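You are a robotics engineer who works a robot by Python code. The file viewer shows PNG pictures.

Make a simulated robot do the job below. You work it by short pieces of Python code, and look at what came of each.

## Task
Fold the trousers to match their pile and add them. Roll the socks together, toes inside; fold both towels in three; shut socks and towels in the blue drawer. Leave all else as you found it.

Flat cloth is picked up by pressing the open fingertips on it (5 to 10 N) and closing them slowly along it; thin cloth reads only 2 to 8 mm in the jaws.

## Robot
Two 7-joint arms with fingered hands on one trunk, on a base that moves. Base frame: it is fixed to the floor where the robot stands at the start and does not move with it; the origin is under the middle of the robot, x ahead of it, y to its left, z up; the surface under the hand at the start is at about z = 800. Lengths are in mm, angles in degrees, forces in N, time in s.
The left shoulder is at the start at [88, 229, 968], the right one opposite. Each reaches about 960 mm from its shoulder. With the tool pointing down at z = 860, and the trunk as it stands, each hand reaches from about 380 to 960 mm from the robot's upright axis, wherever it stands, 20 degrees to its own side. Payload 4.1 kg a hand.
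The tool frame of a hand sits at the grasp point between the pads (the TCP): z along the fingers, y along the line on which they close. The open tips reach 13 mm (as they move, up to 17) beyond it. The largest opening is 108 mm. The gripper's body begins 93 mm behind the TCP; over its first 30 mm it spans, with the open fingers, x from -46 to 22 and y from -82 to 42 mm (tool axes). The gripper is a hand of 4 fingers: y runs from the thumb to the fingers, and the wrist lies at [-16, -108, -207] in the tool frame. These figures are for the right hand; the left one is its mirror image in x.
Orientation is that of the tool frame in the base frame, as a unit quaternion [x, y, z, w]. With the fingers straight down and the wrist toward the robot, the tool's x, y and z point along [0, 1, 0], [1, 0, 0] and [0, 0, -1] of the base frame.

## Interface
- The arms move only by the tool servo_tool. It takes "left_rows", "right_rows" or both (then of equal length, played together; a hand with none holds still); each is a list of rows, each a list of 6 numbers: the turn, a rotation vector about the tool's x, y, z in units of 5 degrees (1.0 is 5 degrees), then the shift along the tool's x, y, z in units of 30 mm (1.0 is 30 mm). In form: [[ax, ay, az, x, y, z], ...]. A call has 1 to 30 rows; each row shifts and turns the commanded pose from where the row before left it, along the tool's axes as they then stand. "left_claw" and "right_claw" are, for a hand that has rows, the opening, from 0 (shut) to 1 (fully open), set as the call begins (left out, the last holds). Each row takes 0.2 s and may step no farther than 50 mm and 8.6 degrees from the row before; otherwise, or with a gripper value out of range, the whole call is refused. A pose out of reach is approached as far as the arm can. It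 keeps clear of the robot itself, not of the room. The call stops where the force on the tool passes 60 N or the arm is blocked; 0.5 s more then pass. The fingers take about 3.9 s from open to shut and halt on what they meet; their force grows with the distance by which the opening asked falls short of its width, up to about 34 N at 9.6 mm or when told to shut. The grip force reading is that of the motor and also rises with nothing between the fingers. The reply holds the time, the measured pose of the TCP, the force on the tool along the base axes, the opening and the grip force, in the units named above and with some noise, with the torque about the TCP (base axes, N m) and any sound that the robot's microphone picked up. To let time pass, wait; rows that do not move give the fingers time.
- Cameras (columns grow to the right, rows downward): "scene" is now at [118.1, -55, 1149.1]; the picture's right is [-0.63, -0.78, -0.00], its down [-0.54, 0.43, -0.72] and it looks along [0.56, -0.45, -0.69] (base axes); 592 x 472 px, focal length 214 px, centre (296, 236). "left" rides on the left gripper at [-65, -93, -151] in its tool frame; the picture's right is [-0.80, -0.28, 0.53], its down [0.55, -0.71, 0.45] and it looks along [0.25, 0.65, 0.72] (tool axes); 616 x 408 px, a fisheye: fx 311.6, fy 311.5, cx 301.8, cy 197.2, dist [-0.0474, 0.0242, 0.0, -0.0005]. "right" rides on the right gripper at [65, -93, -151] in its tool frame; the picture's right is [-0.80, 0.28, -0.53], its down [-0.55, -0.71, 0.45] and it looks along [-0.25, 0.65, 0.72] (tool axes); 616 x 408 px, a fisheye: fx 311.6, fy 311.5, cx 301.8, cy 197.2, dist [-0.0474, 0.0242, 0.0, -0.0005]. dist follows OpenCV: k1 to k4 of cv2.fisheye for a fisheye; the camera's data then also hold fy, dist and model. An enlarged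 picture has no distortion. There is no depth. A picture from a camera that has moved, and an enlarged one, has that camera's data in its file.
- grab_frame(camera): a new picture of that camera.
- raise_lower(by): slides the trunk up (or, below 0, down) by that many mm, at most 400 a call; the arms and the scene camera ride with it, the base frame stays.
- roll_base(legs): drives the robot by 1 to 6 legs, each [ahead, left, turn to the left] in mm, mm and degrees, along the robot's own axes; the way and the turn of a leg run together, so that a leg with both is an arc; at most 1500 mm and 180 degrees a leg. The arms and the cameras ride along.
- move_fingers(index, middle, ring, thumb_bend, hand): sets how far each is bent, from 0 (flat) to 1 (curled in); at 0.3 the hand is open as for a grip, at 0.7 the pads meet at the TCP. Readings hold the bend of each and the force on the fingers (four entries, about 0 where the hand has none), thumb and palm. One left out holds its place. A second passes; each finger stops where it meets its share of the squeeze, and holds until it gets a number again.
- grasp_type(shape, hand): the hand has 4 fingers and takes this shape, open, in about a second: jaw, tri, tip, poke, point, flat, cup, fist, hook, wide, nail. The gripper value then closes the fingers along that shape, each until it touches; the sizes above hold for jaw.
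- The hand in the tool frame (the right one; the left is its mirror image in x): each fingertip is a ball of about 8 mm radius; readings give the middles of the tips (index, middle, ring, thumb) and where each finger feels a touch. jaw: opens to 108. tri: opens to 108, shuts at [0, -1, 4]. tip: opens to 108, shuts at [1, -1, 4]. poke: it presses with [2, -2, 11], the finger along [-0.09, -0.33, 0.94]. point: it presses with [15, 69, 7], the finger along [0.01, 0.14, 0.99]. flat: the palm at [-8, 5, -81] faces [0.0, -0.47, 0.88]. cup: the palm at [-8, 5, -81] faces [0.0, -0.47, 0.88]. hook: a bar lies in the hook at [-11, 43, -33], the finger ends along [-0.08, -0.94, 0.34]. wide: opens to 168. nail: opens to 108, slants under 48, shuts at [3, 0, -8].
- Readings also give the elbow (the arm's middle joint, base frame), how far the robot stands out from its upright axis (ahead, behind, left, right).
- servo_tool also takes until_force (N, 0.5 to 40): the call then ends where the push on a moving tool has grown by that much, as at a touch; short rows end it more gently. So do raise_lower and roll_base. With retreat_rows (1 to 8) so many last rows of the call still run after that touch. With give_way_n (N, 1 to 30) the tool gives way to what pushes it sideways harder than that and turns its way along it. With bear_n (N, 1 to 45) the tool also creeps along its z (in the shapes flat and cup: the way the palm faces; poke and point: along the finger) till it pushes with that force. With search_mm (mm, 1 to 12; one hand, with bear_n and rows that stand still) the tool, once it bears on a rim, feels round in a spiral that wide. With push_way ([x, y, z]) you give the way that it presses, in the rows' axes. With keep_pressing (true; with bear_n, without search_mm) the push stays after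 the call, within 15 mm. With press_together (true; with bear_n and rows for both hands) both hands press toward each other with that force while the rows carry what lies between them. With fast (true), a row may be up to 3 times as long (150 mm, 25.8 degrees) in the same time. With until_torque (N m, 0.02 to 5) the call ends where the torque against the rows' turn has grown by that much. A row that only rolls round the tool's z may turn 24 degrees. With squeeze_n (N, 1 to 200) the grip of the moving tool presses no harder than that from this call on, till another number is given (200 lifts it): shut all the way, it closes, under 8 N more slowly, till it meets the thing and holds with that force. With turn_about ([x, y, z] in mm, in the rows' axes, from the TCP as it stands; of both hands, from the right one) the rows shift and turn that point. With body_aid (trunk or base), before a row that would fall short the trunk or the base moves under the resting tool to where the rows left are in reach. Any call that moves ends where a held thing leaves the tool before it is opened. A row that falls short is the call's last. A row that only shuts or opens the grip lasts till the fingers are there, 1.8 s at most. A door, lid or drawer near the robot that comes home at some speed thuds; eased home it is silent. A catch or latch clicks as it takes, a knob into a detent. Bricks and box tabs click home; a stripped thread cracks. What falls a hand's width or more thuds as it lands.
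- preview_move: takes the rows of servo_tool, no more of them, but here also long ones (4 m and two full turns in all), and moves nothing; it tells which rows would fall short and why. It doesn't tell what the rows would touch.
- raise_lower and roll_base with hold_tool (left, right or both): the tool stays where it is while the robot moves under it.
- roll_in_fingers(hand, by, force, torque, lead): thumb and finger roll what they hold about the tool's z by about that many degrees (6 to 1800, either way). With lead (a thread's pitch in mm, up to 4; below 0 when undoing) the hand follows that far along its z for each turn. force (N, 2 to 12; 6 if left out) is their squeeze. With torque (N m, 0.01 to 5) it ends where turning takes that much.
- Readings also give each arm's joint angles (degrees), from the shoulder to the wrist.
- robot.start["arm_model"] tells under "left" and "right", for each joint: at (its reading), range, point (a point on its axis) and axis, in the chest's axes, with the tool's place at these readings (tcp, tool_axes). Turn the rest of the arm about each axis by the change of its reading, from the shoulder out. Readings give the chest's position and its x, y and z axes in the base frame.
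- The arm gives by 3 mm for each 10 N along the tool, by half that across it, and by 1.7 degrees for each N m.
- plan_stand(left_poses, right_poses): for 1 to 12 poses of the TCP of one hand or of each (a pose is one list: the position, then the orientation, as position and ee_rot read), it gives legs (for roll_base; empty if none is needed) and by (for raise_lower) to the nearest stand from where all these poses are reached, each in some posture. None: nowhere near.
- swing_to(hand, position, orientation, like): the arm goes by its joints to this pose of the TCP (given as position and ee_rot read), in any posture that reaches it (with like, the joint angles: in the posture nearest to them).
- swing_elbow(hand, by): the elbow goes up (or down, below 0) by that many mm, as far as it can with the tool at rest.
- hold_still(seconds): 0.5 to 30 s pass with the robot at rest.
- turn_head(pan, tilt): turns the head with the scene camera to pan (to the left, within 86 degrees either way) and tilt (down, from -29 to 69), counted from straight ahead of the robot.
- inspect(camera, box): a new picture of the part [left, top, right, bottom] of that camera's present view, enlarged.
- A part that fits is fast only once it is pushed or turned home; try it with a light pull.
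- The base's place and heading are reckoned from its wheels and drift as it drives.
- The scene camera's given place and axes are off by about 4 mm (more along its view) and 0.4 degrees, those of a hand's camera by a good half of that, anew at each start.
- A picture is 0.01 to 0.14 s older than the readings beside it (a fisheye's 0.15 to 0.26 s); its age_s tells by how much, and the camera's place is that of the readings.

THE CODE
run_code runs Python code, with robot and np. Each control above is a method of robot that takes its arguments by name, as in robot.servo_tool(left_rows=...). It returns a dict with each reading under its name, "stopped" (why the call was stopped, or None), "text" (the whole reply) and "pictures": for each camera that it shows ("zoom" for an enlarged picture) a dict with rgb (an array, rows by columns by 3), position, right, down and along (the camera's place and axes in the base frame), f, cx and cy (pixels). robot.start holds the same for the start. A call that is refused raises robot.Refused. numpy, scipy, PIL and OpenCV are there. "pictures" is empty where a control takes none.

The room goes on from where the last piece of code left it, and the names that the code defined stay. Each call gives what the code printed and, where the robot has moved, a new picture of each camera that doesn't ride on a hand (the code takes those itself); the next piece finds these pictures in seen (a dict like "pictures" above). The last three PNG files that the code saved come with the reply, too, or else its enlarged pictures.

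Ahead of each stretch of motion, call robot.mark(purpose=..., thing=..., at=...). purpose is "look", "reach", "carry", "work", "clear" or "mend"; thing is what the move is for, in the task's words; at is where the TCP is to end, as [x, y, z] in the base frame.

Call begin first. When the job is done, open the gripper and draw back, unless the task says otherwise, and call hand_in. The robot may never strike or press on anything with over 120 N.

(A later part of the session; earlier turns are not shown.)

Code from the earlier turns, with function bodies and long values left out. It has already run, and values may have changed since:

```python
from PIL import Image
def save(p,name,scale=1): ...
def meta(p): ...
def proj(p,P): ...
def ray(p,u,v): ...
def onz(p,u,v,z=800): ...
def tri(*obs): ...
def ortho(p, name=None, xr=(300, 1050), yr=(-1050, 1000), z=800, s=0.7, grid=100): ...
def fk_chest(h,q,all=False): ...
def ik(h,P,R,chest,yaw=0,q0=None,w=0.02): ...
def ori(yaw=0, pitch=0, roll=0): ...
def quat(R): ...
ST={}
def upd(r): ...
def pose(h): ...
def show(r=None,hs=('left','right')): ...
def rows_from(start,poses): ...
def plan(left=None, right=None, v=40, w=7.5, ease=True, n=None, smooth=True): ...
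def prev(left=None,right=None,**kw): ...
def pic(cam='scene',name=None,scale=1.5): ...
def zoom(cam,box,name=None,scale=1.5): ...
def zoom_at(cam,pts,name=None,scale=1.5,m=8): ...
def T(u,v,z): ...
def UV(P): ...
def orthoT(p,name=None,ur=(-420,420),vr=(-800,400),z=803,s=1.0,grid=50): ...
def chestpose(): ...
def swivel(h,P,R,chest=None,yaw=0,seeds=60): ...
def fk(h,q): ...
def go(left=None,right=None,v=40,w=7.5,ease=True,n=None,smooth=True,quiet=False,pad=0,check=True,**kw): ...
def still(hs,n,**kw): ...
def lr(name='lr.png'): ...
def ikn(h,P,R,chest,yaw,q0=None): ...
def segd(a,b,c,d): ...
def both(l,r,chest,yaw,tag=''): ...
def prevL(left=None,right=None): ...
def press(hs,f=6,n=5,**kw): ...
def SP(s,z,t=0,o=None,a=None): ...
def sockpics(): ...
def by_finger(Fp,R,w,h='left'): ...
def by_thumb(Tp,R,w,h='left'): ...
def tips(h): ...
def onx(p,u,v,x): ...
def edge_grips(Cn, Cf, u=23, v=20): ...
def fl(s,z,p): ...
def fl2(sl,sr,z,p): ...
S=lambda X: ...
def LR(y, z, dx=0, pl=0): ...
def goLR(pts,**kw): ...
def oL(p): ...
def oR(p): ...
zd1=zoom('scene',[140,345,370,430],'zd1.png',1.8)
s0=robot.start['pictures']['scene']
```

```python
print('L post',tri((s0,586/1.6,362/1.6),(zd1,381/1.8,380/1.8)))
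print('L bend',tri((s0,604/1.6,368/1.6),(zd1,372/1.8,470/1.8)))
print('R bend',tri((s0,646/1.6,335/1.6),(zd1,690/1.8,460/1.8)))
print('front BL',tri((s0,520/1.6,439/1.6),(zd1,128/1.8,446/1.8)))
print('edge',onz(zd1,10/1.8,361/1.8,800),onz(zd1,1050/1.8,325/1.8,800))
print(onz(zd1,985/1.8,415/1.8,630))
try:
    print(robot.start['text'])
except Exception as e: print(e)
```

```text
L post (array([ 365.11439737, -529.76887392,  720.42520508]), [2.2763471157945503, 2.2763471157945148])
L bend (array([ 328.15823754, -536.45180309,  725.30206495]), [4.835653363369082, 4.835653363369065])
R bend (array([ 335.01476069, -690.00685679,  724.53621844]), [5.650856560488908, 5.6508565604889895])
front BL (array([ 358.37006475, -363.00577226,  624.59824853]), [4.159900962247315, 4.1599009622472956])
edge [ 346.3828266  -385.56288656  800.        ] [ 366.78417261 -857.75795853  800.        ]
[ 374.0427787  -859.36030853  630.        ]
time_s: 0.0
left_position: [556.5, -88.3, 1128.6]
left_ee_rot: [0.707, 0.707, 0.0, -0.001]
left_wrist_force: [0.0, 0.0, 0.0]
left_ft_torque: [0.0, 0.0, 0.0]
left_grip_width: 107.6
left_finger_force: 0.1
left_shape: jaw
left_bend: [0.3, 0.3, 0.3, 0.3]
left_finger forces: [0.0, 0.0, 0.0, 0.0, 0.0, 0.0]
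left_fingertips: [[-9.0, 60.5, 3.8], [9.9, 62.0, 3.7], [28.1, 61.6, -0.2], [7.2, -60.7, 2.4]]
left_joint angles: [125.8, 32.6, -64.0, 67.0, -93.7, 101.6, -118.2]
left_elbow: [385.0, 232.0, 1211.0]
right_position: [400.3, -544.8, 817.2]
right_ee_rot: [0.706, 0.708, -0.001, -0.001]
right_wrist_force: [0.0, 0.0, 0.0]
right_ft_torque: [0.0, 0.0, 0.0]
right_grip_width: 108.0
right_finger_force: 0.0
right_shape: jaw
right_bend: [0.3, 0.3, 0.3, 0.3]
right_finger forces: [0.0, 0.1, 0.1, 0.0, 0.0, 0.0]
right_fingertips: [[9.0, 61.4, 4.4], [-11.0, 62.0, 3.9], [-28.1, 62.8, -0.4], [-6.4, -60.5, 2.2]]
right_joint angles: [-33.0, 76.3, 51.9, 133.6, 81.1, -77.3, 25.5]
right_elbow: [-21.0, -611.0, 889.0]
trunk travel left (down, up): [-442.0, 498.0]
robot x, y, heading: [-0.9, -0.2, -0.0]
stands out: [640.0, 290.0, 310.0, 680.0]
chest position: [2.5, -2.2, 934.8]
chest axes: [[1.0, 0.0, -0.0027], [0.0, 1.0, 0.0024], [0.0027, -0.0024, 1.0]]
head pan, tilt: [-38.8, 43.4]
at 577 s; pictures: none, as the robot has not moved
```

```python
robot.mark(purpose='reach',thing='towels',at=[642,-596,850])
r=go(left=[((545,-520,925),ori(-75)),((610,-220,915),ori(-45)),((634,-88,865),ori(-30))],
     right=[((745,-655,900),ori(75)),((670,-615,885),ori(25)),((642,-596,850),ori(-0.7))],v=48,left_claw=1,right_claw=1)
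a,b=lr()
zo=zoom_at('scene',[(440,80,800),(440,-260,800),(840,80,800),(840,-260,800)],'z.png',1.5)
o1=ortho(zo,None,xr=(420,840),yr=(-260,100),z=808,s=1.5,grid=50)
o2=ortho(a,None,xr=(420,840),yr=(-260,100),z=808,s=1.5,grid=50)
o3=ortho(b,None,xr=(420,840),yr=(-760,-400),z=808,s=1.5,grid=50)
Image.fromarray(np.hstack([o1,o2,o3])).save('o.png')
print(tips('left'),tips('right'))
```

```text
> left joints allow a turn about the tool's z of: [80.0, -190.0]
  > right joints allow a turn about the tool's z of: [80.0, -250.0]
l [632.6 -87.7 864.9] yaw -29.9 z [ 0. -0. -1.] F [-1.6, -1.4, -1.3] w 106.0 gf 0.1 q [41, 97, -50, 88, 121, -48, -37] el [216.0, -99.0, 1149.0]
r [ 641.4 -595.5  849.9] yaw -0.6 z [-0.  0. -1.] F [-1.0, -0.9, 1.2] w 104.2 gf 0.1 q [76, 20, -74, 110, 40, -100, 101] el [529.0, -953.0, 1015.0]
t 580.6 base [61.3, -710.8, 0.5] chest [65.7, -707.6, 1087.4]
[[ 680.4 -125.9  860.9]
 [ 691.9 -109.8  860.7]
 [ 699.7  -94.7  863.7]
 [ 582.8  -51.2  862.7]] [[ 702.2 -588.1  846.3]
 [ 702.6 -605.5  845.6]
 [ 703.4 -623.7  849.9]
 [ 580.3 -601.9  847.7]]
at 581 s; pictures: scene, lr.png, z.png, o.png
```

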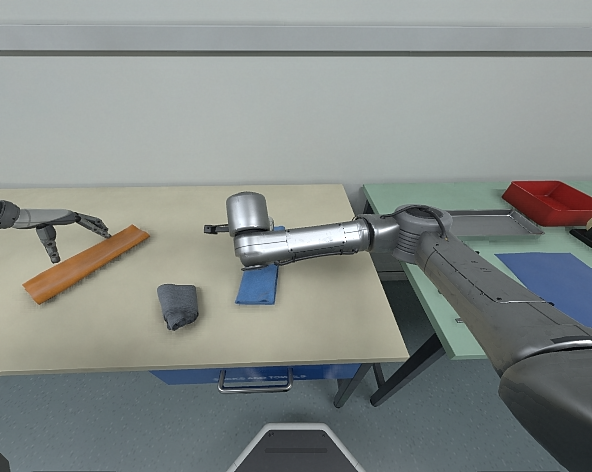

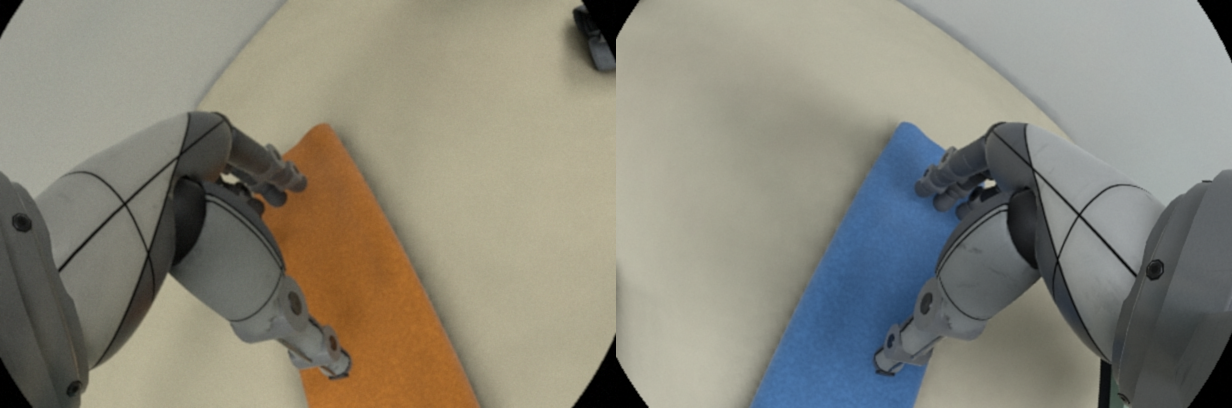

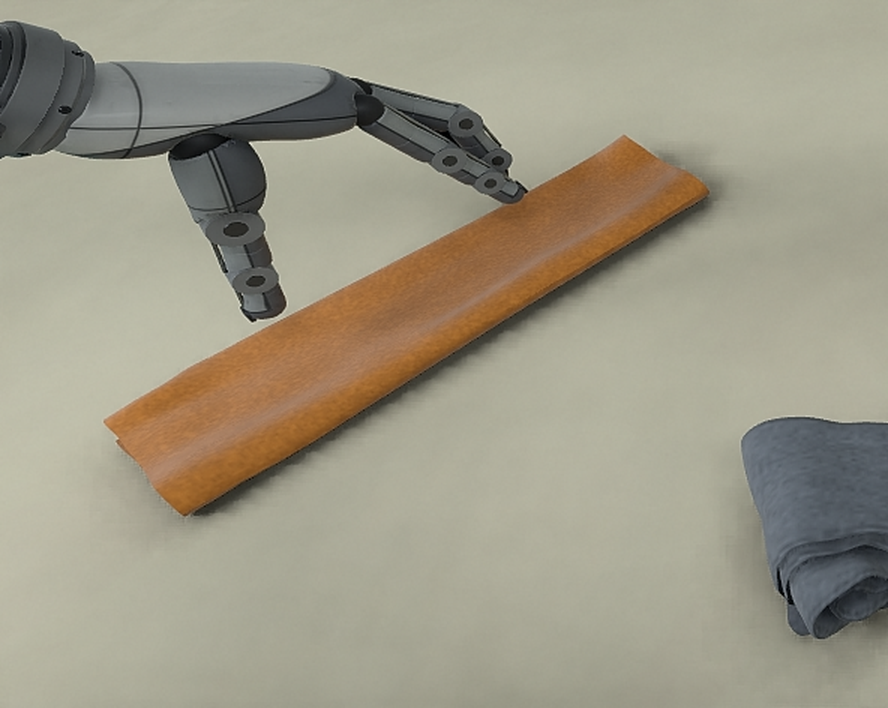

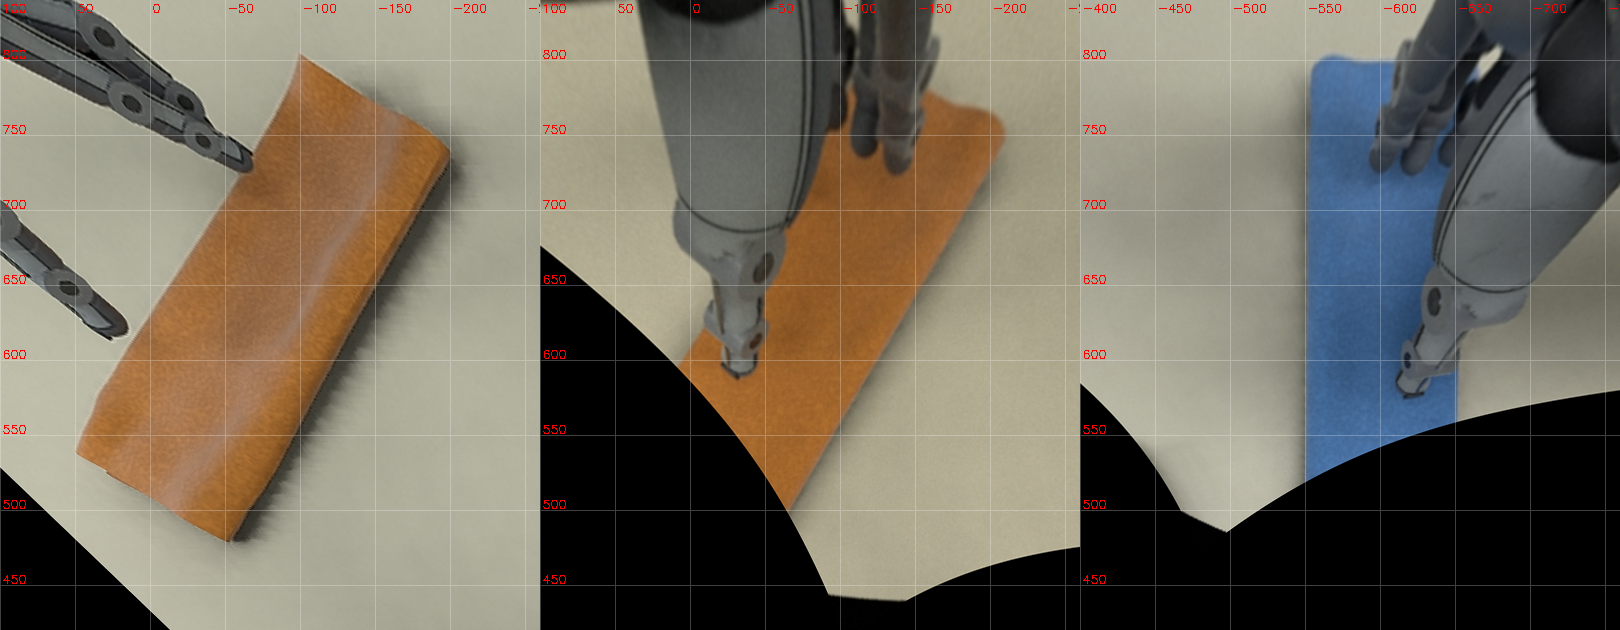

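```python
robot.mark(purpose='reach',thing='blue towel',at=[643,-599,820])
r=go(right=[((643,-599,823),ori(-0.7))],v=14,quiet=True)
r=press(('right',),6)
zc=pose('right')[0][2]
robot.mark(purpose='carry',thing='blue towel',at=[470,-655,zc])
r=go(right=[((610,-625,zc),ori(22)),((555,-648,zc),ori(55)),((505,-655,zc),ori(82)),((470,-655,zc),ori(92))],v=18,w=6,bear_n=6)
z=zoom_at('scene',[(380,-420,800),(380,-850,800),(700,-420,800),(700,-850,800)],'z.png',1.5)
b=pic('right','b.png',1.3)
```

```text
> right joints allow a turn about the tool's z of: [80.0, -250.0]
r [ 643.4 -598.4  819.6] yaw -0.6 z [ 0.  0. -1.] F [-1.4, -1.8, 4.9] w 103.0 gf 0.1 q [73, 19, -77, 109, 37, -98, 101] el [524.0, -956.0, 997.0]
t 583.3 base [61.3, -710.8, 0.5] chest [65.0, -707.7, 1087.4]
  > right joints allow a turn about the tool's z of: [130.0, -210.0]
r [ 469.8 -654.7  819.9] yaw 91.7 z [-0.01  0.   -1.  ] F [3.0, 1.2, 6.7] w 102.0 gf 0.0 q [75, 44, -83, 136, 62, -48, 22] el [501.0, -1106.0, 1060.0]
t 587.5 base [61.3, -710.8, 0.5] chest [65.3, -708.4, 1087.4]
at 588 s; pictures: scene, z.png, b.png
```

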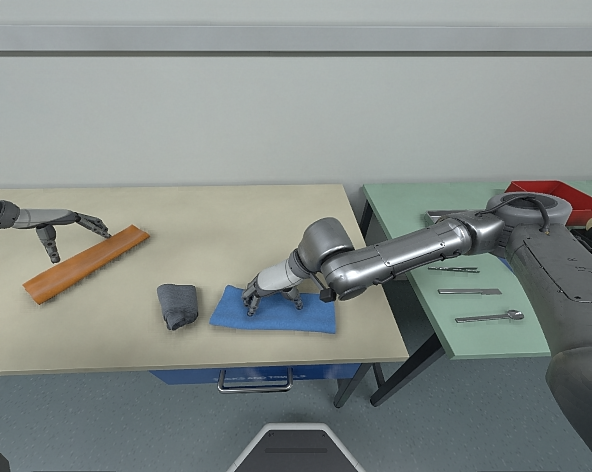

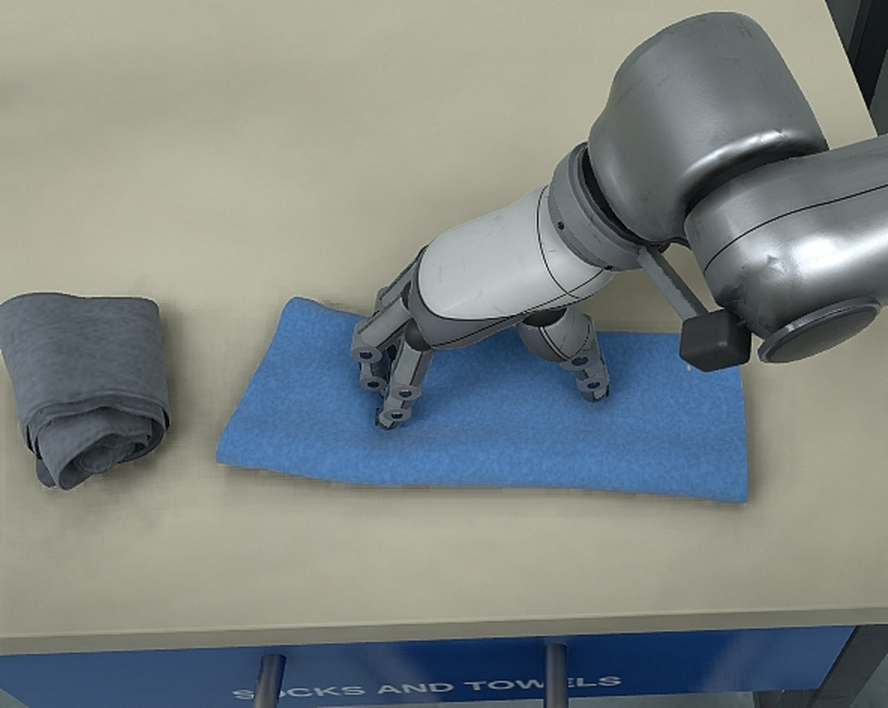

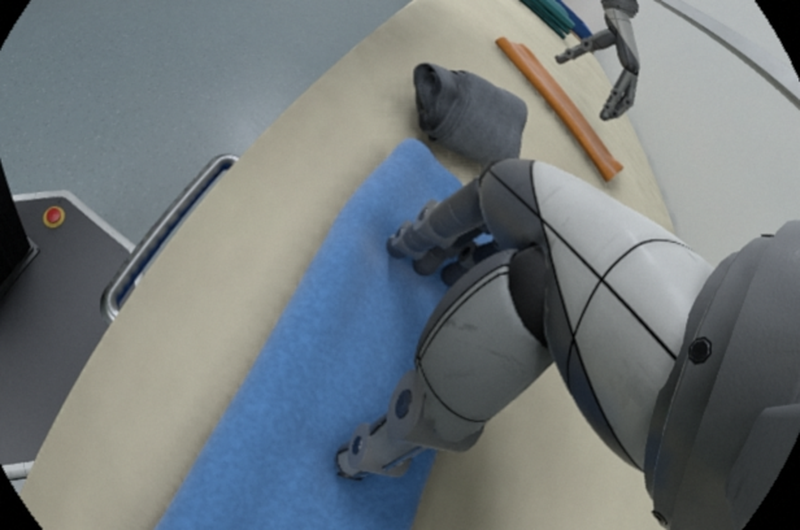

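```python
robot.mark(purpose='reach',thing='orange towel',at=[655,-98,821])
r=go(left=[((645,-93,850),ori(-30)),((652,-96.5,835),ori(-30)),((655,-98,825),ori(-30))],
     right=[((470,-657,850),ori(90)),((510,-760,910),ori(60)),((560,-880,925),ori(25))],v=40)
r=press(('left',),6)
zc=pose('left')[0][2]
robot.mark(purpose='carry',thing='orange towel',at=[634,-640,zc])
r=go(left=[((680,-150,zc),ori(-50)),((675,-250,zc),ori(-78)),((650,-400,zc),ori(-92)),((636,-540,zc),ori(-90)),((634,-640,zc),ori(-87.5))],v=26,w=6,bear_n=6)
z=zoom_at('scene',[(380,-350,800),(380,-850,800),(750,-350,800),(750,-850,800)],'z.png',1.5)
a=pic('left','a.png',1.3)
```

```text
Traceback (most recent call last):
  File "code177", line 3, in <module>
    r=go(left=[((645,-93,850),ori(-30)),((652,-96.5,835),ori(-30)),((655,-98,825),ori(-30))],
  File "code14", line 10, in go
    if 'every row is in reach' not in t or 'short' in t: raise RuntimeError('preview (part %d): '%i+t)
                                                         ^^^^^^^^^^^^^^^^^^^^^^^^^^^^^^^^^^^^^^^^^^^^^
RuntimeError: preview (part 0): right hand would fall short: row 9 (row 9: joint 3, 4 at its end (1 is at the shoulder); short by 9.0 mm and 3.0 degrees; another posture of the arm reaches the last pose; with body_aid the robot looks for a place from which the rows are in reach)
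left fingertips at the last pose, as now bent (base frame): [[703.0, -136.0, 821.0], [714.0, -120.0, 821.0], [722.0, -106.0, 824.0], [605.0, -62.0, 823.0]]
right fingertips at the last pose, as now bent (base frame): [[611.0, -848.0, 919.0], [619.0, -863.0, 919.0], [628.0, -879.0, 923.0], [511.0, -910.0, 921.0]]
at 588 s; pictures: scene
```

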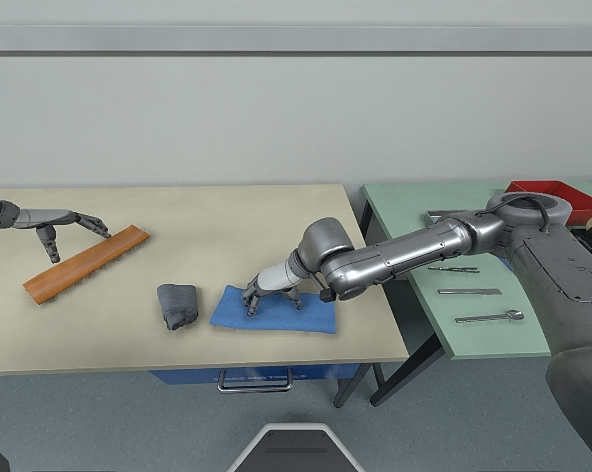

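```python
robot.mark(purpose='reach',thing='orange towel',at=[655,-98,821])
r=go(left=[((645,-93,850),ori(-30)),((652,-96.5,835),ori(-30)),((655,-98,825),ori(-30))],
     right=[((473,-657,850),ori(90)),((570,-745,905),ori(62)),((680,-870,915),ori(20))],v=40)
r=press(('left',),6)
zc=pose('left')[0][2]
robot.mark(purpose='carry',thing='orange towel',at=[612,-660,zc])
r=go(left=[((680,-150,zc),ori(-50)),((675,-250,zc),ori(-78)),((652,-400,zc),ori(-92)),((632,-550,zc),ori(-92)),((618,-660,zc),ori(-89))],v=26,w=6,bear_n=6)
z=zoom_at('scene',[(380,-350,800),(380,-850,800),(750,-350,800),(750,-850,800)],'z.png',1.5)
a=pic('left','a.png',1.3)
```

```text
> left joints allow a turn about the tool's z of: [70.0, -20.0]
  > right joints allow a turn about the tool's z of: [110.0, -220.0]
l [655.3 -98.3 825.3] yaw -29.8 z [ 0. -0. -1.] F [-2.5, -1.6, -0.1] w 106.0 gf 0.1 q [41, 91, -51, 85, 117, -46, -36] el [240.0, -101.0, 1120.0]
r [ 679.4 -870.6  913.5] yaw 20.0 z [ 0.  0. -1.] F [-1.1, -1.1, 0.7] w 107.2 gf 0.0 q [74, 68, -72, 128, 55, -65, 66] el [415.0, -1226.0, 1124.0]
t 590.4 base [61.3, -710.8, 0.5] chest [65.5, -709.2, 1088.6]
  > left joints allow a turn about the tool's z of: [70.0, -20.0]
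l [655.4 -98.4 820. ] yaw -29.9 z [ 0.01 -0.   -1.  ] F [-2.8, -1.1, 4.6] w 105.4 gf 0.1 q [40, 91, -51, 85, 117, -46, -37] el [240.0, -101.0, 1116.0]
t 591.9 base [61.3, -710.8, 0.5] chest [64.9, -709.6, 1088.7]
  > left joints allow a turn about the tool's z of: [170.0, -160.0]
l [ 617.6 -660.9  819.3] yaw -89.2 z [-0.01 -0.01 -1.  ] F [0.9, 0.9, 6.3] w 102.2 gf 0.0 q [59, 48, -56, 116, 87, -63, -16] el [450.0, -260.0, 996.0]
t 597.6 base [61.3, -710.8, 0.5] chest [65.6, -710.7, 1088.6]
at 598 s; pictures: scene, z.png, a.png
```

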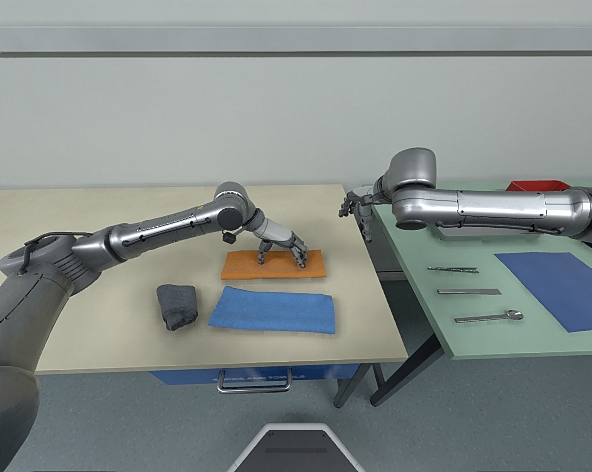

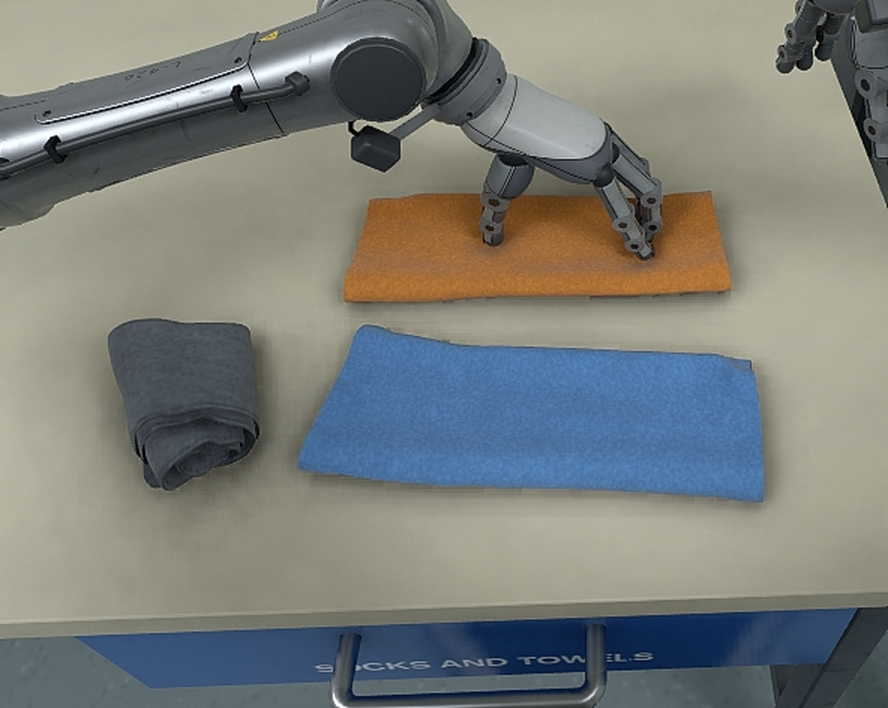

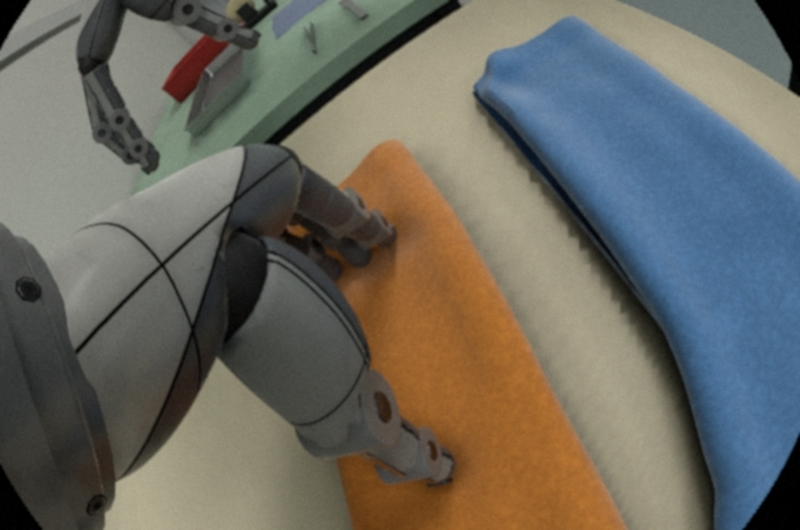

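```python
robot.mark(purpose='clear',thing='orange towel',at=[600,-600,950])
r=go(left=[((617,-660,850),ori(-89)),((600,-610,950),ori(-85,-10))],v=35)
a=pic('left','a.png',1.6)
o=ortho(a,'o.png',xr=(-1600,400),yr=(-2200,200),z=0,s=0.35,grid=200)
```

```text
> left joints allow a turn about the tool's z of: [170.0, -160.0]
l [ 599.8 -610.2  946.6] yaw -85.1 z [-0.01  0.18 -0.98] F [-0.3, 0.3, -1.5] w 108.0 gf 0.0 q [72, 55, -51, 122, 97, -77, -5] el [454.0, -240.0, 1092.0]
t 599.9 base [61.3, -710.8, 0.5] chest [66.3, -710.6, 1088.6]
at 600 s; pictures: scene, a.png, o.png
```

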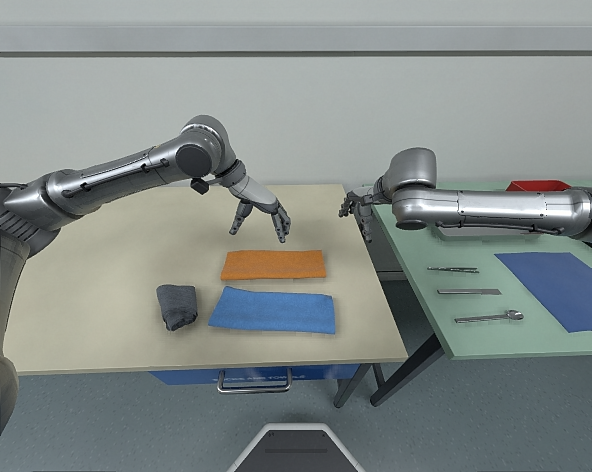

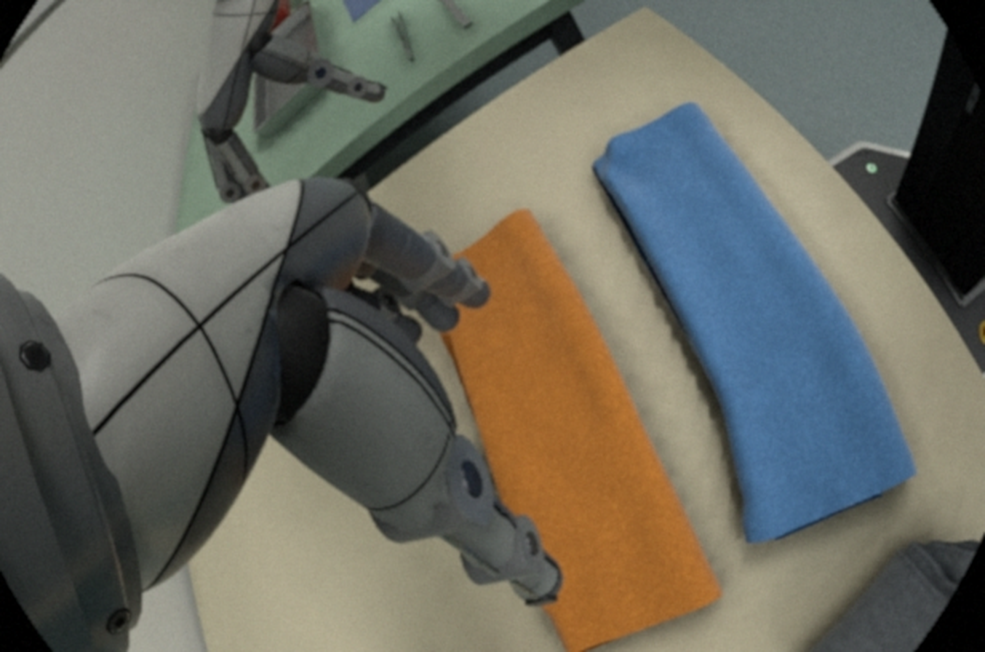

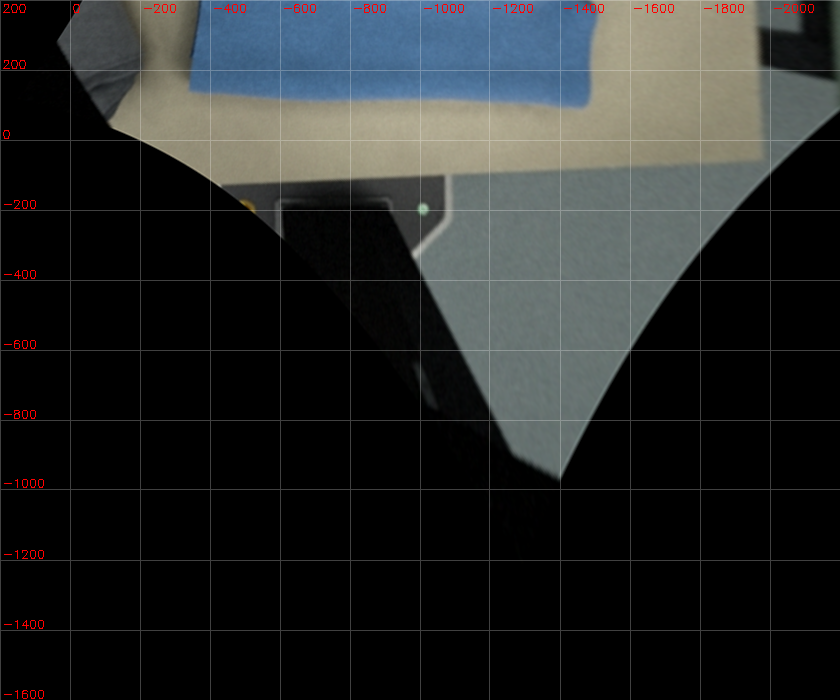

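```python
o=ortho(b,'o.png',xr=(-1600,400),yr=(-1400,1000),z=0,s=0.35,grid=200)
am=robot.start['arm_model']['right']
print(am)
```

```text
{'at': [-33.02, 76.29, 51.92, 133.59, 81.06, -77.32, 25.54], 'range': [[-66.0, 170.0], [-23.0, 147.0], [-147.0, 147.0], [2.0, 144.0], [-164.0, 164.0], [-115.0, 115.0], [-172.0, 172.0]], 'point': [[67.5, -163.5, 0.9], [55.7, -236.0, 4.4], [23.6, -344.8, -13.6], [-23.4, -608.7, -44.7], [77.4, -592.6, -3.2], [286.9, -556.2, 94.0], [320.2, -556.4, 50.2]], 'axis': [[-0.0008, -0.9546, 0.2978], [-0.8398, 0.1623, 0.5181], [-0.2795, -0.9474, -0.1562], [-0.374, -0.0425, 0.9265], [0.8332, 0.4233, 0.3558], [0.3442, -0.9006, 0.2654], [0.605, -0.0034, -0.7962]], 'slides': [False, False, False, False, False, False, False], 'tcp': [395.9, -541.0, -112.6], 'tool_axes': [[-0.0011, 1.0, -0.005], [1.0, 0.0011, 0.004], [0.004, -0.005, -1.0]]}
at 600 s; pictures: o.png
```

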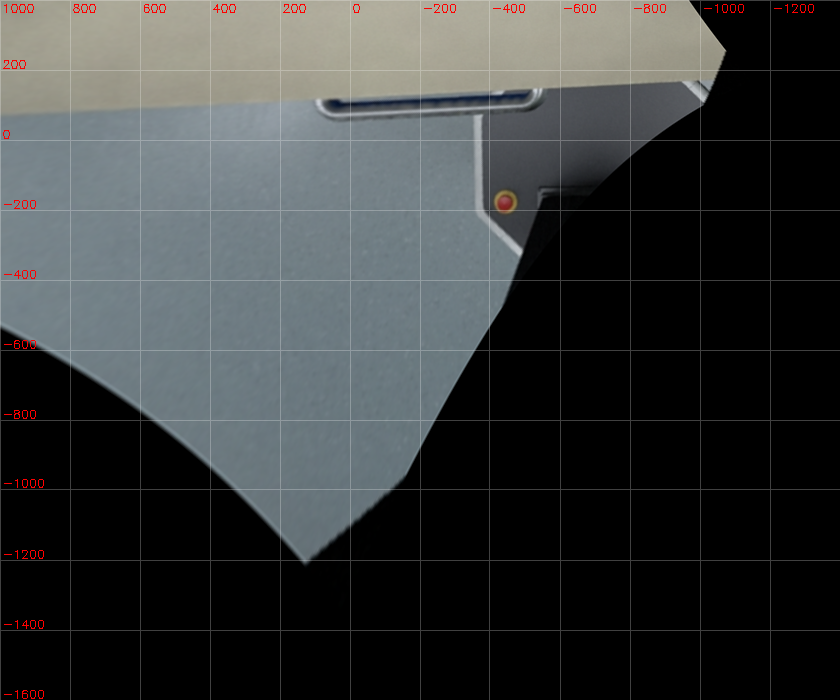

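```python
qR=np.array(ST['right_joint angles']); qL=np.array(ST['left_joint angles'])
for bx in (-280,-340,-400):
  for cz in (1087,1000):
    ch=np.array([bx+5,-620,cz]); print('base',bx,'chest',cz)
    for nm,h,P,R in [('grip','right',(333,-640,724),ori(2.5,45)),('pulled','right',(33,-653,724),ori(2.5,45)),('edge','right',(352,-770,812),ori(2.5,45)),
                     ('orange','right',(585,-750,812),ori(2.5,45)),('lay far','right',(270,-770,665),ori(2.5,-15)),('lay near','right',(120,-770,720),ori(2.5,-10)),('socks','left',(475,-412,825),ori(-60,0))]:
        q,e,el=ik(h,P,R,ch,2.5,q0=np.array([60,45,-60,100,50,-70,70.]) if h=='right' else np.array([60,45,-60,100,90,-60,-20.]))
        print('  ',nm,q.astype(int).tolist(),e,el)
```

```text
base -280 chest 1087
   grip [42, 33, -87, 104, -40, -84, 106] 0.0 [  76. -994.  848.]
   pulled [20, 26, -108, 123, -72, -113, 92] 0.0 [ -62. -983.  751.]
   edge [31, 51, -66, 120, -36, -71, 95] 0.0 [   10. -1108.   882.]
   orange [50, 37, -63, 75, -29, -44, 101] 0.0 [  118. -1003.   908.]
   lay far [44, 51, -70, 120, 35, -78, 79] 0.0 [   66. -1092.   927.]
   lay near [2, 15, -35, 143, -3, -114, 36] 1.4 [-155. -933.  715.]
   socks [66, 46, -56, 78, 92, -60, -24] 0.0 [ 119. -174. 1028.]
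base -280 chest 1000
   grip [44, 35, -80, 116, -34, -89, 95] 0.0 [   91. -1000.   781.]
   pulled [17, 22, -102, 135, -77, -112, 72] 0.0 [ -80. -957.  649.]
   edge [36, 53, -60, 130, -25, -77, 86] 0.0 [   32. -1111.   822.]
   orange [53, 40, -58, 84, -17, -49, 88] 0.0 [  129. -1015.   851.]
   lay far [51, 56, -66, 128, 46, -84, 81] 0.0 [   84. -1103.   890.]
   lay near [26, 38, -42, 143, 31, -114, 69] 68.4 [    5. -1049.   735.]
   socks [72, 48, -54, 79, 95, -67, -21] 0.0 [ 124. -171.  985.]
base -340 chest 1087
   grip [45, 32, -85, 96, -36, -77, 108] 0.0 [  34. -984.  863.]
   pulled [25, 29, -103, 123, -64, -109, 95] 0.0 [ -85. -994.  772.]
   edge [35, 49, -64, 111, -33, -64, 96] 0.0 [  -26. -1092.   887.]
   orange [56, 31, -65, 57, -31, -34, 108] 0.0 [  86. -959.  926.]
   lay far [48, 48, -69, 109, 40, -74, 73] 0.0 [   31. -1070.   935.]
   lay near [39, 56, -71, 141, 26, -90, 89] 0.0 [  -25. -1121.   927.]
   socks [72, 35, -54, 54, 95, -64, -38] 0.0 [  97. -245. 1039.]
base -340 chest 1000
   grip [47, 35, -78, 107, -30, -81, 97] 0.0 [  46. -994.  797.]
   pulled [26, 25, -97, 135, -65, -112, 78] 0.0 [ -80. -971.  678.]
   edge [40, 51, -58, 120, -21, -70, 86] 0.0 [   -7. -1098.   829.]
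   orange [58, 34, -58, 68, -17, -40, 89] 0.0 [  93. -975.  862.]
   lay far [54, 53, -65, 116, 49, -81, 74] 0.0 [   44. -1083.   896.]
   lay near [30, 40, -40, 143, 34, -114, 70] 18.9 [  -36. -1056.   755.]
   socks [78, 38, -53, 56, 97, -70, -34] 0.0 [ 100. -239.  996.]
base -400 chest 1087
   grip [49, 31, -83, 86, -34, -69, 111] 0.0 [  -7. -968.  877.]
   pulled [30, 31, -98, 121, -57, -103, 98] 0.0 [ -115. -1003.   794.]
   edge [39, 46, -62, 100, -30, -57, 96] 0.0 [  -61. -1071.   891.]
   orange [68, 24, -87, 28, -38, -22, 139] 0.1 [  62. -890.  973.]
   lay far [52, 44, -69, 97, 45, -70, 67] 0.0 [   -5. -1042.   942.]
   lay near [43, 55, -68, 132, 31, -85, 84] 0.0 [  -63. -1111.   942.]
   socks [80, 21, -45, 21, 91, -67, -56] 23.9 [  64. -345. 1067.]
base -400 chest 1000
   grip [51, 34, -76, 97, -27, -73, 99] 0.0 [   1. -982.  811.]
   pulled [32, 29, -93, 133, -55, -108, 84] 0.0 [ -99. -988.  711.]
   edge [44, 49, -57, 109, -19, -63, 86] 0.0 [  -45. -1079.   835.]
   orange [65, 27, -60, 45, -21, -27, 95] 0.0 [  57. -915.  882.]
   lay far [58, 49, -65, 104, 52, -77, 67] 0.0 [    6. -1056.   900.]
   lay near [52, 59, -64, 139, 44, -90, 86] 0.0 [  -42. -1117.   912.]
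   socks [87, 23, -44, 21, 91, -73, -53] 20.9 [  66. -345. 1026.]
at 600 s; pictures: none, as the robot has not moved
```

```python
robot.mark(purpose='reach',thing='blue drawer',at=[333,-630,724])
r=robot.roll_base(legs=[[-398,101,2]]); show(r)
zd2=zoom_at('scene',[(350,-330,800),(350,-900,800),(330,-330,600),(330,-900,600)],'zd2.png',1.8)
```

```text
l [ 202.2 -501.2  945.2] yaw -82.6 z [-0.03  0.18 -0.98] F [-1.7, -0.5, -1.4] w 108.0 gf 0.0 q [72, 55, -51, 122, 98, -77, -5] el [40.0, -138.0, 1092.0]
r [ 293.1 -759.2  912. ] yaw 22.4 z [-0.   -0.01 -1.  ] F [-2.3, 0.0, -0.4] w 107.2 gf 0.0 q [74, 68, -73, 128, 56, -65, 66] el [44.0, -1122.0, 1125.0]
t 602.5 base [-331.4, -624.9, 2.6] chest [-326.8, -624.3, 1088.6]
at 602 s; pictures: scene, zd2.png
```

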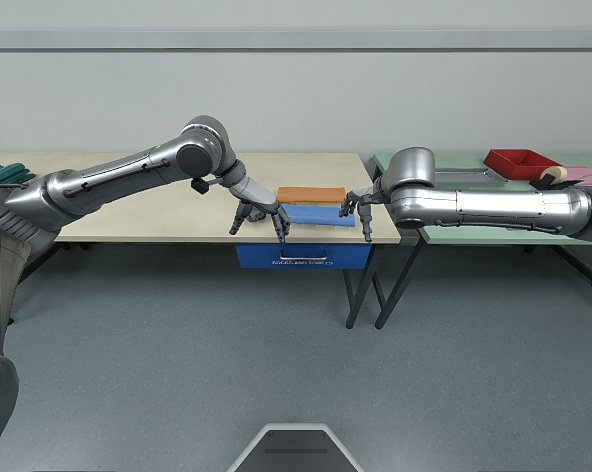

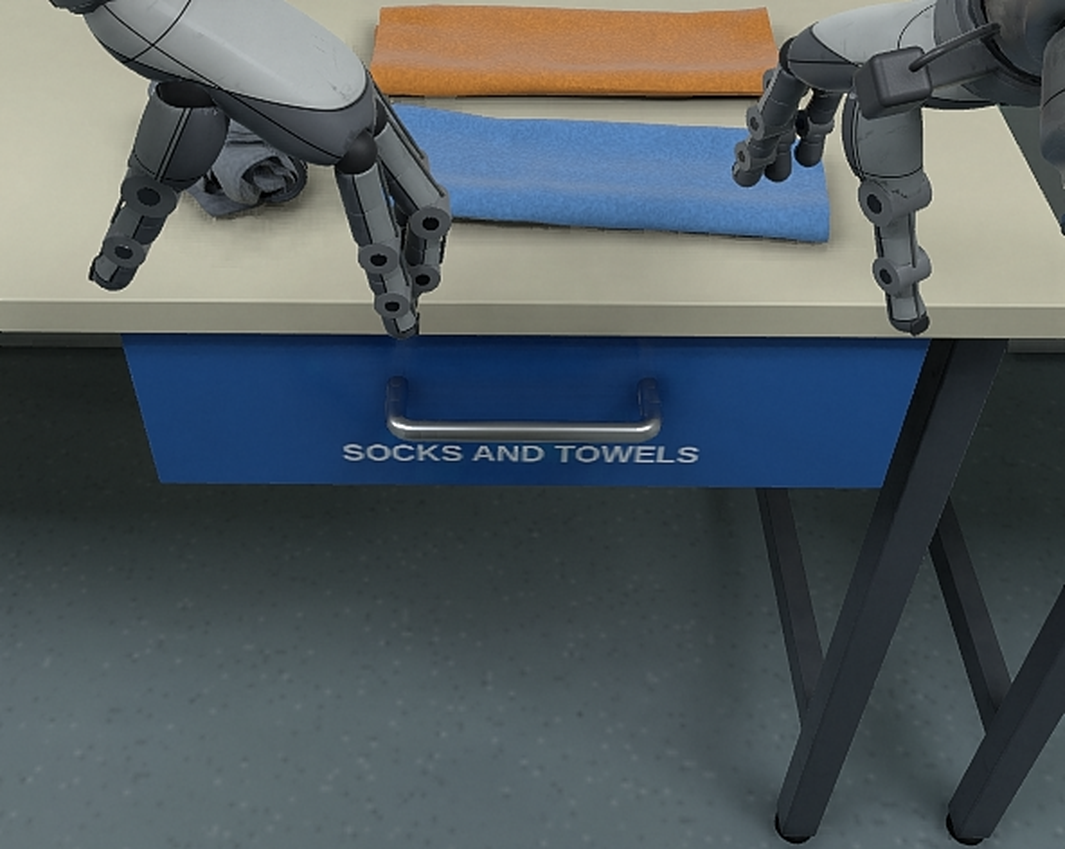

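```python
print('L bend',tri((zd2,397/1.8,430/1.8),(zd1,372/1.8,470/1.8)))
print('R bend',tri((zd2,651/1.8,432/1.8),(zd1,690/1.8,460/1.8)))
print('L post',tri((zd2,397/1.8,385/1.8),(zd1,381/1.8,380/1.8)))
print('front BL',tri((zd2,160/1.8,483/1.8),(zd1,128/1.8,446/1.8)))
print('edge',onz(zd2,10/1.8,301/1.8,800),onz(zd2,1050/1.8,307/1.8,800))
a,b=lr()
H=[(325,-520,740),(325,-700,740),(375,-520,700),(375,-700,700),(355,-520,800),(355,-700,800)]
print(proj(a,np.array(H,float)).round(0),proj(b,np.array(H,float)).round(0))
za=zoom_at('left',H,'za.png',1.3,m=20)
```

```text
L bend (array([ 324.32298813, -536.39824528,  720.45450357]), [0.05746803825339292, 0.05746803825323662])
R bend (array([ 329.70655724, -691.76416429,  722.03132232]), [0.7336234768180785, 0.7336234768180742])
L post (array([ 362.3264014 , -531.63664581,  721.05373512]), [0.9801887645950885, 0.980188764595161])
front BL (array([ 354.79339503, -363.42397641,  621.34545576]), [0.5047380397798871, 0.5047380397797219])
edge [ 343.21719178 -308.08689981  800.        ] [ 370.24903695 -921.30874796  800.        ]
[[296. 302.]
 [266. 191.]
 [281. 312.]
 [256. 211.]
 [252. 307.]
 [227. 186.]] [[122. 128.]
 [200. 245.]
 [149. 133.]
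 [220. 234.]
 [149.  88.]
 [238. 210.]]
at 602 s; pictures: lr.png, za.png
```

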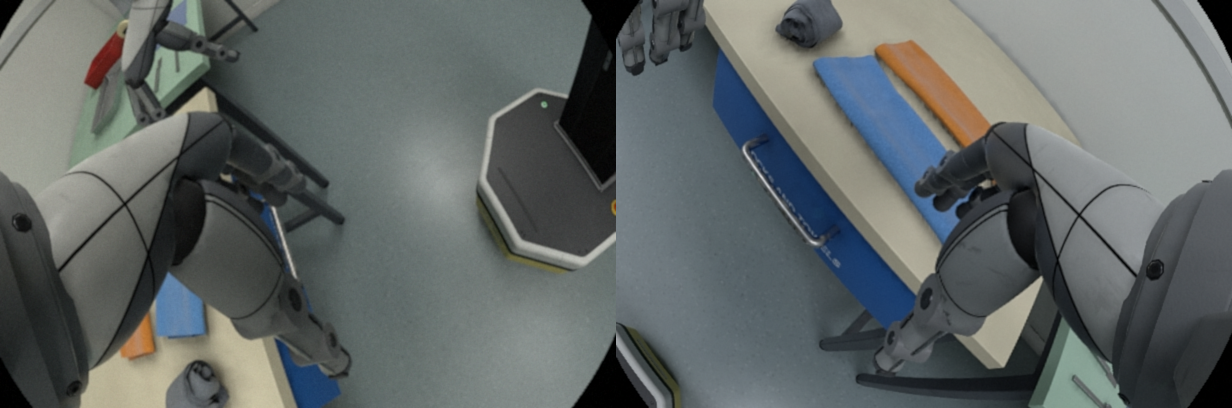

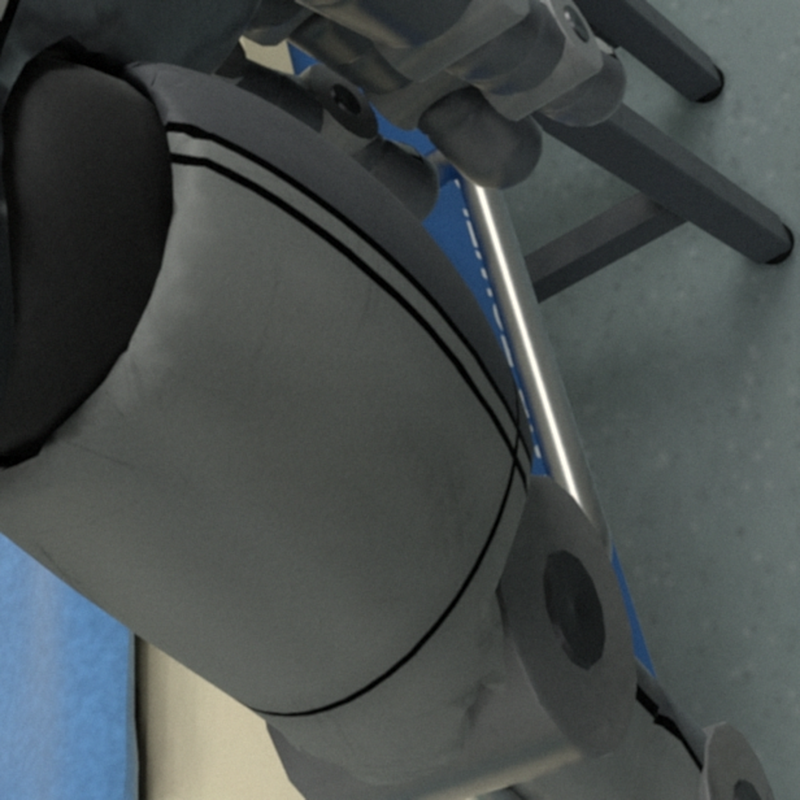

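```python
RH=ori(2.5,50); Pb=np.array([326.,-620,721]); ez=RH[:,2]
robot.mark(purpose='reach',thing='blue drawer',at=Pb.tolist())
r=go(right=[((255,-700,850),ori(12,22)),(Pb-70*ez,ori(2.5,47)),(Pb-35*ez,RH)],
     left=[((280,-465,940),ori(-76,-6)),((390,-425,925),ori(-66,0)),((455,-405,905),ori(-60,0))],v=40,right_claw=0.31)
b=pic('right','b.png',1.5)
zb=zoom_at('right',[(326,-520,721),(326,-700,721),(365,-620,780),(300,-620,700)],'zb.png',1.3,m=20)
zd3=zoom_at('scene',[(350,-480,800),(350,-760,800),(330,-480,650),(330,-760,650)],'zd3.png',1.5)
```

```text
> left joints allow a turn about the tool's z of: [30.0, -160.0]
  > right joints allow a turn about the tool's z of: [110.0, -140.0]
l [ 454.3 -404.8  907.4] yaw -60.2 z [ 0.  0. -1.] F [-1.7, -1.5, -2.8] w 108.0 gf 0.0 q [73, 43, -49, 68, 93, -70, -28] el [84.0, -205.0, 1066.0]
r [ 297.9 -620.5  744.7] yaw 2.6 z [ 0.76  0.04 -0.64] F [-1.8, -0.5, -0.2] w 33.6 gf 0.1 q [48, 31, -92, 101, -40, -89, 110] el [54.0, -973.0, 870.0]
t 606.0 base [-331.2, -625.0, 2.6] chest [-327.1, -623.3, 1088.6]
at 606 s; pictures: scene, b.png, zb.png, zd3.png
```

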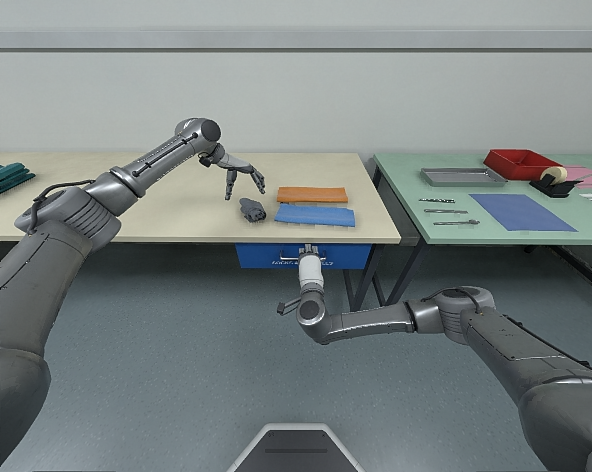

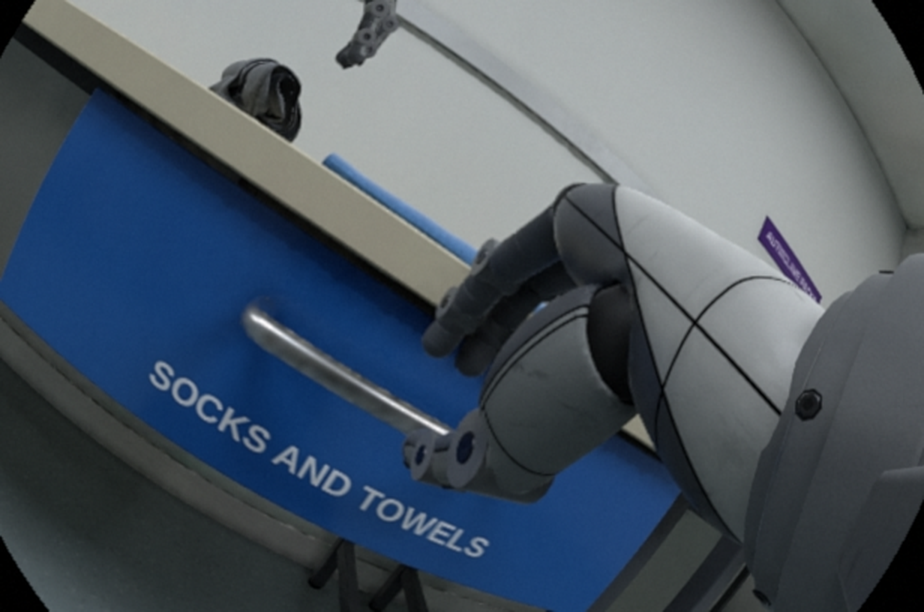

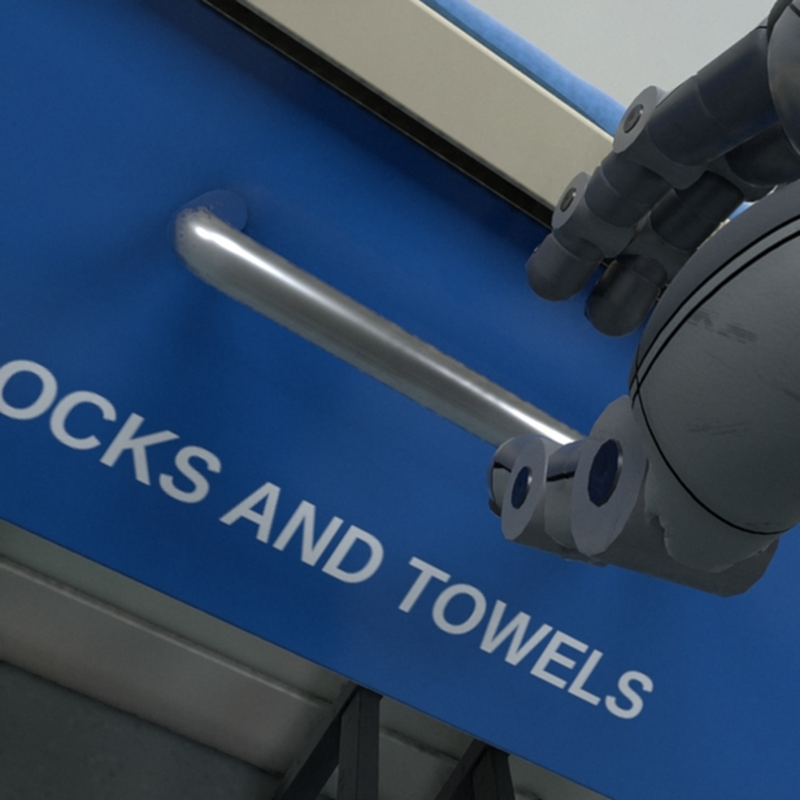

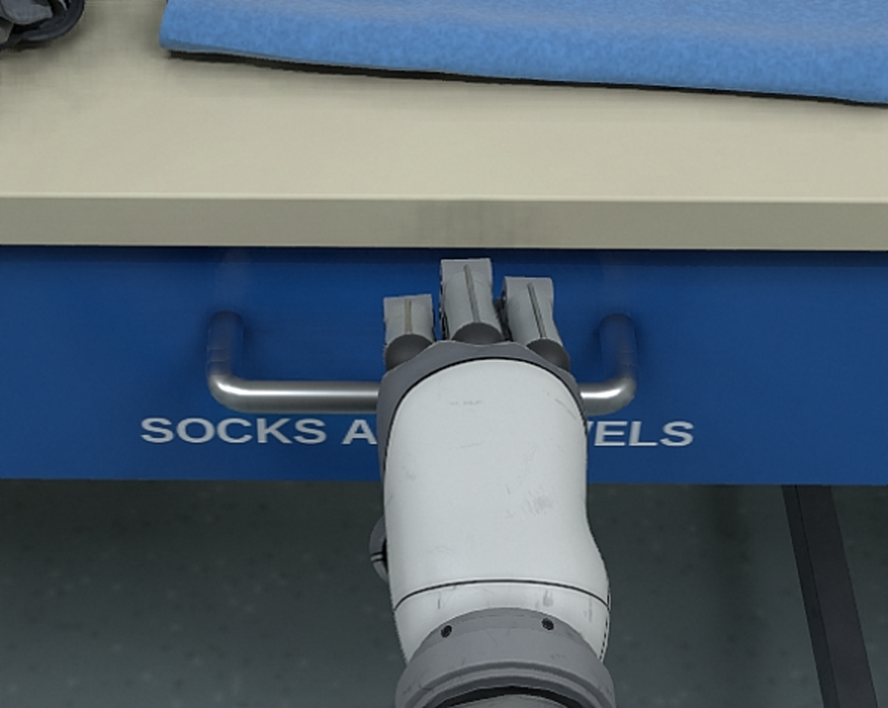

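```python
p1=onx(zb,350/1.3,332/1.3,324.5); print(p1)
print(tri((zb,350/1.3,332/1.3),(zd3,330/1.5,397/1.5)))
print('edge',onx(zb,520/1.3,75/1.3,355.5),onx(zb,400/1.3,100/1.3,355.5))
```

```text
[ 324.5        -579.4927025   718.36243243]
(array([ 327.36994397, -578.77930117,  717.80839496]), [0.9460633529381135, 0.946063352937991])
edge [ 355.5        -580.82008492  796.36217912] [ 355.5        -557.55997971  771.66492139]
at 606 s; pictures: none, as the robot has not moved
```

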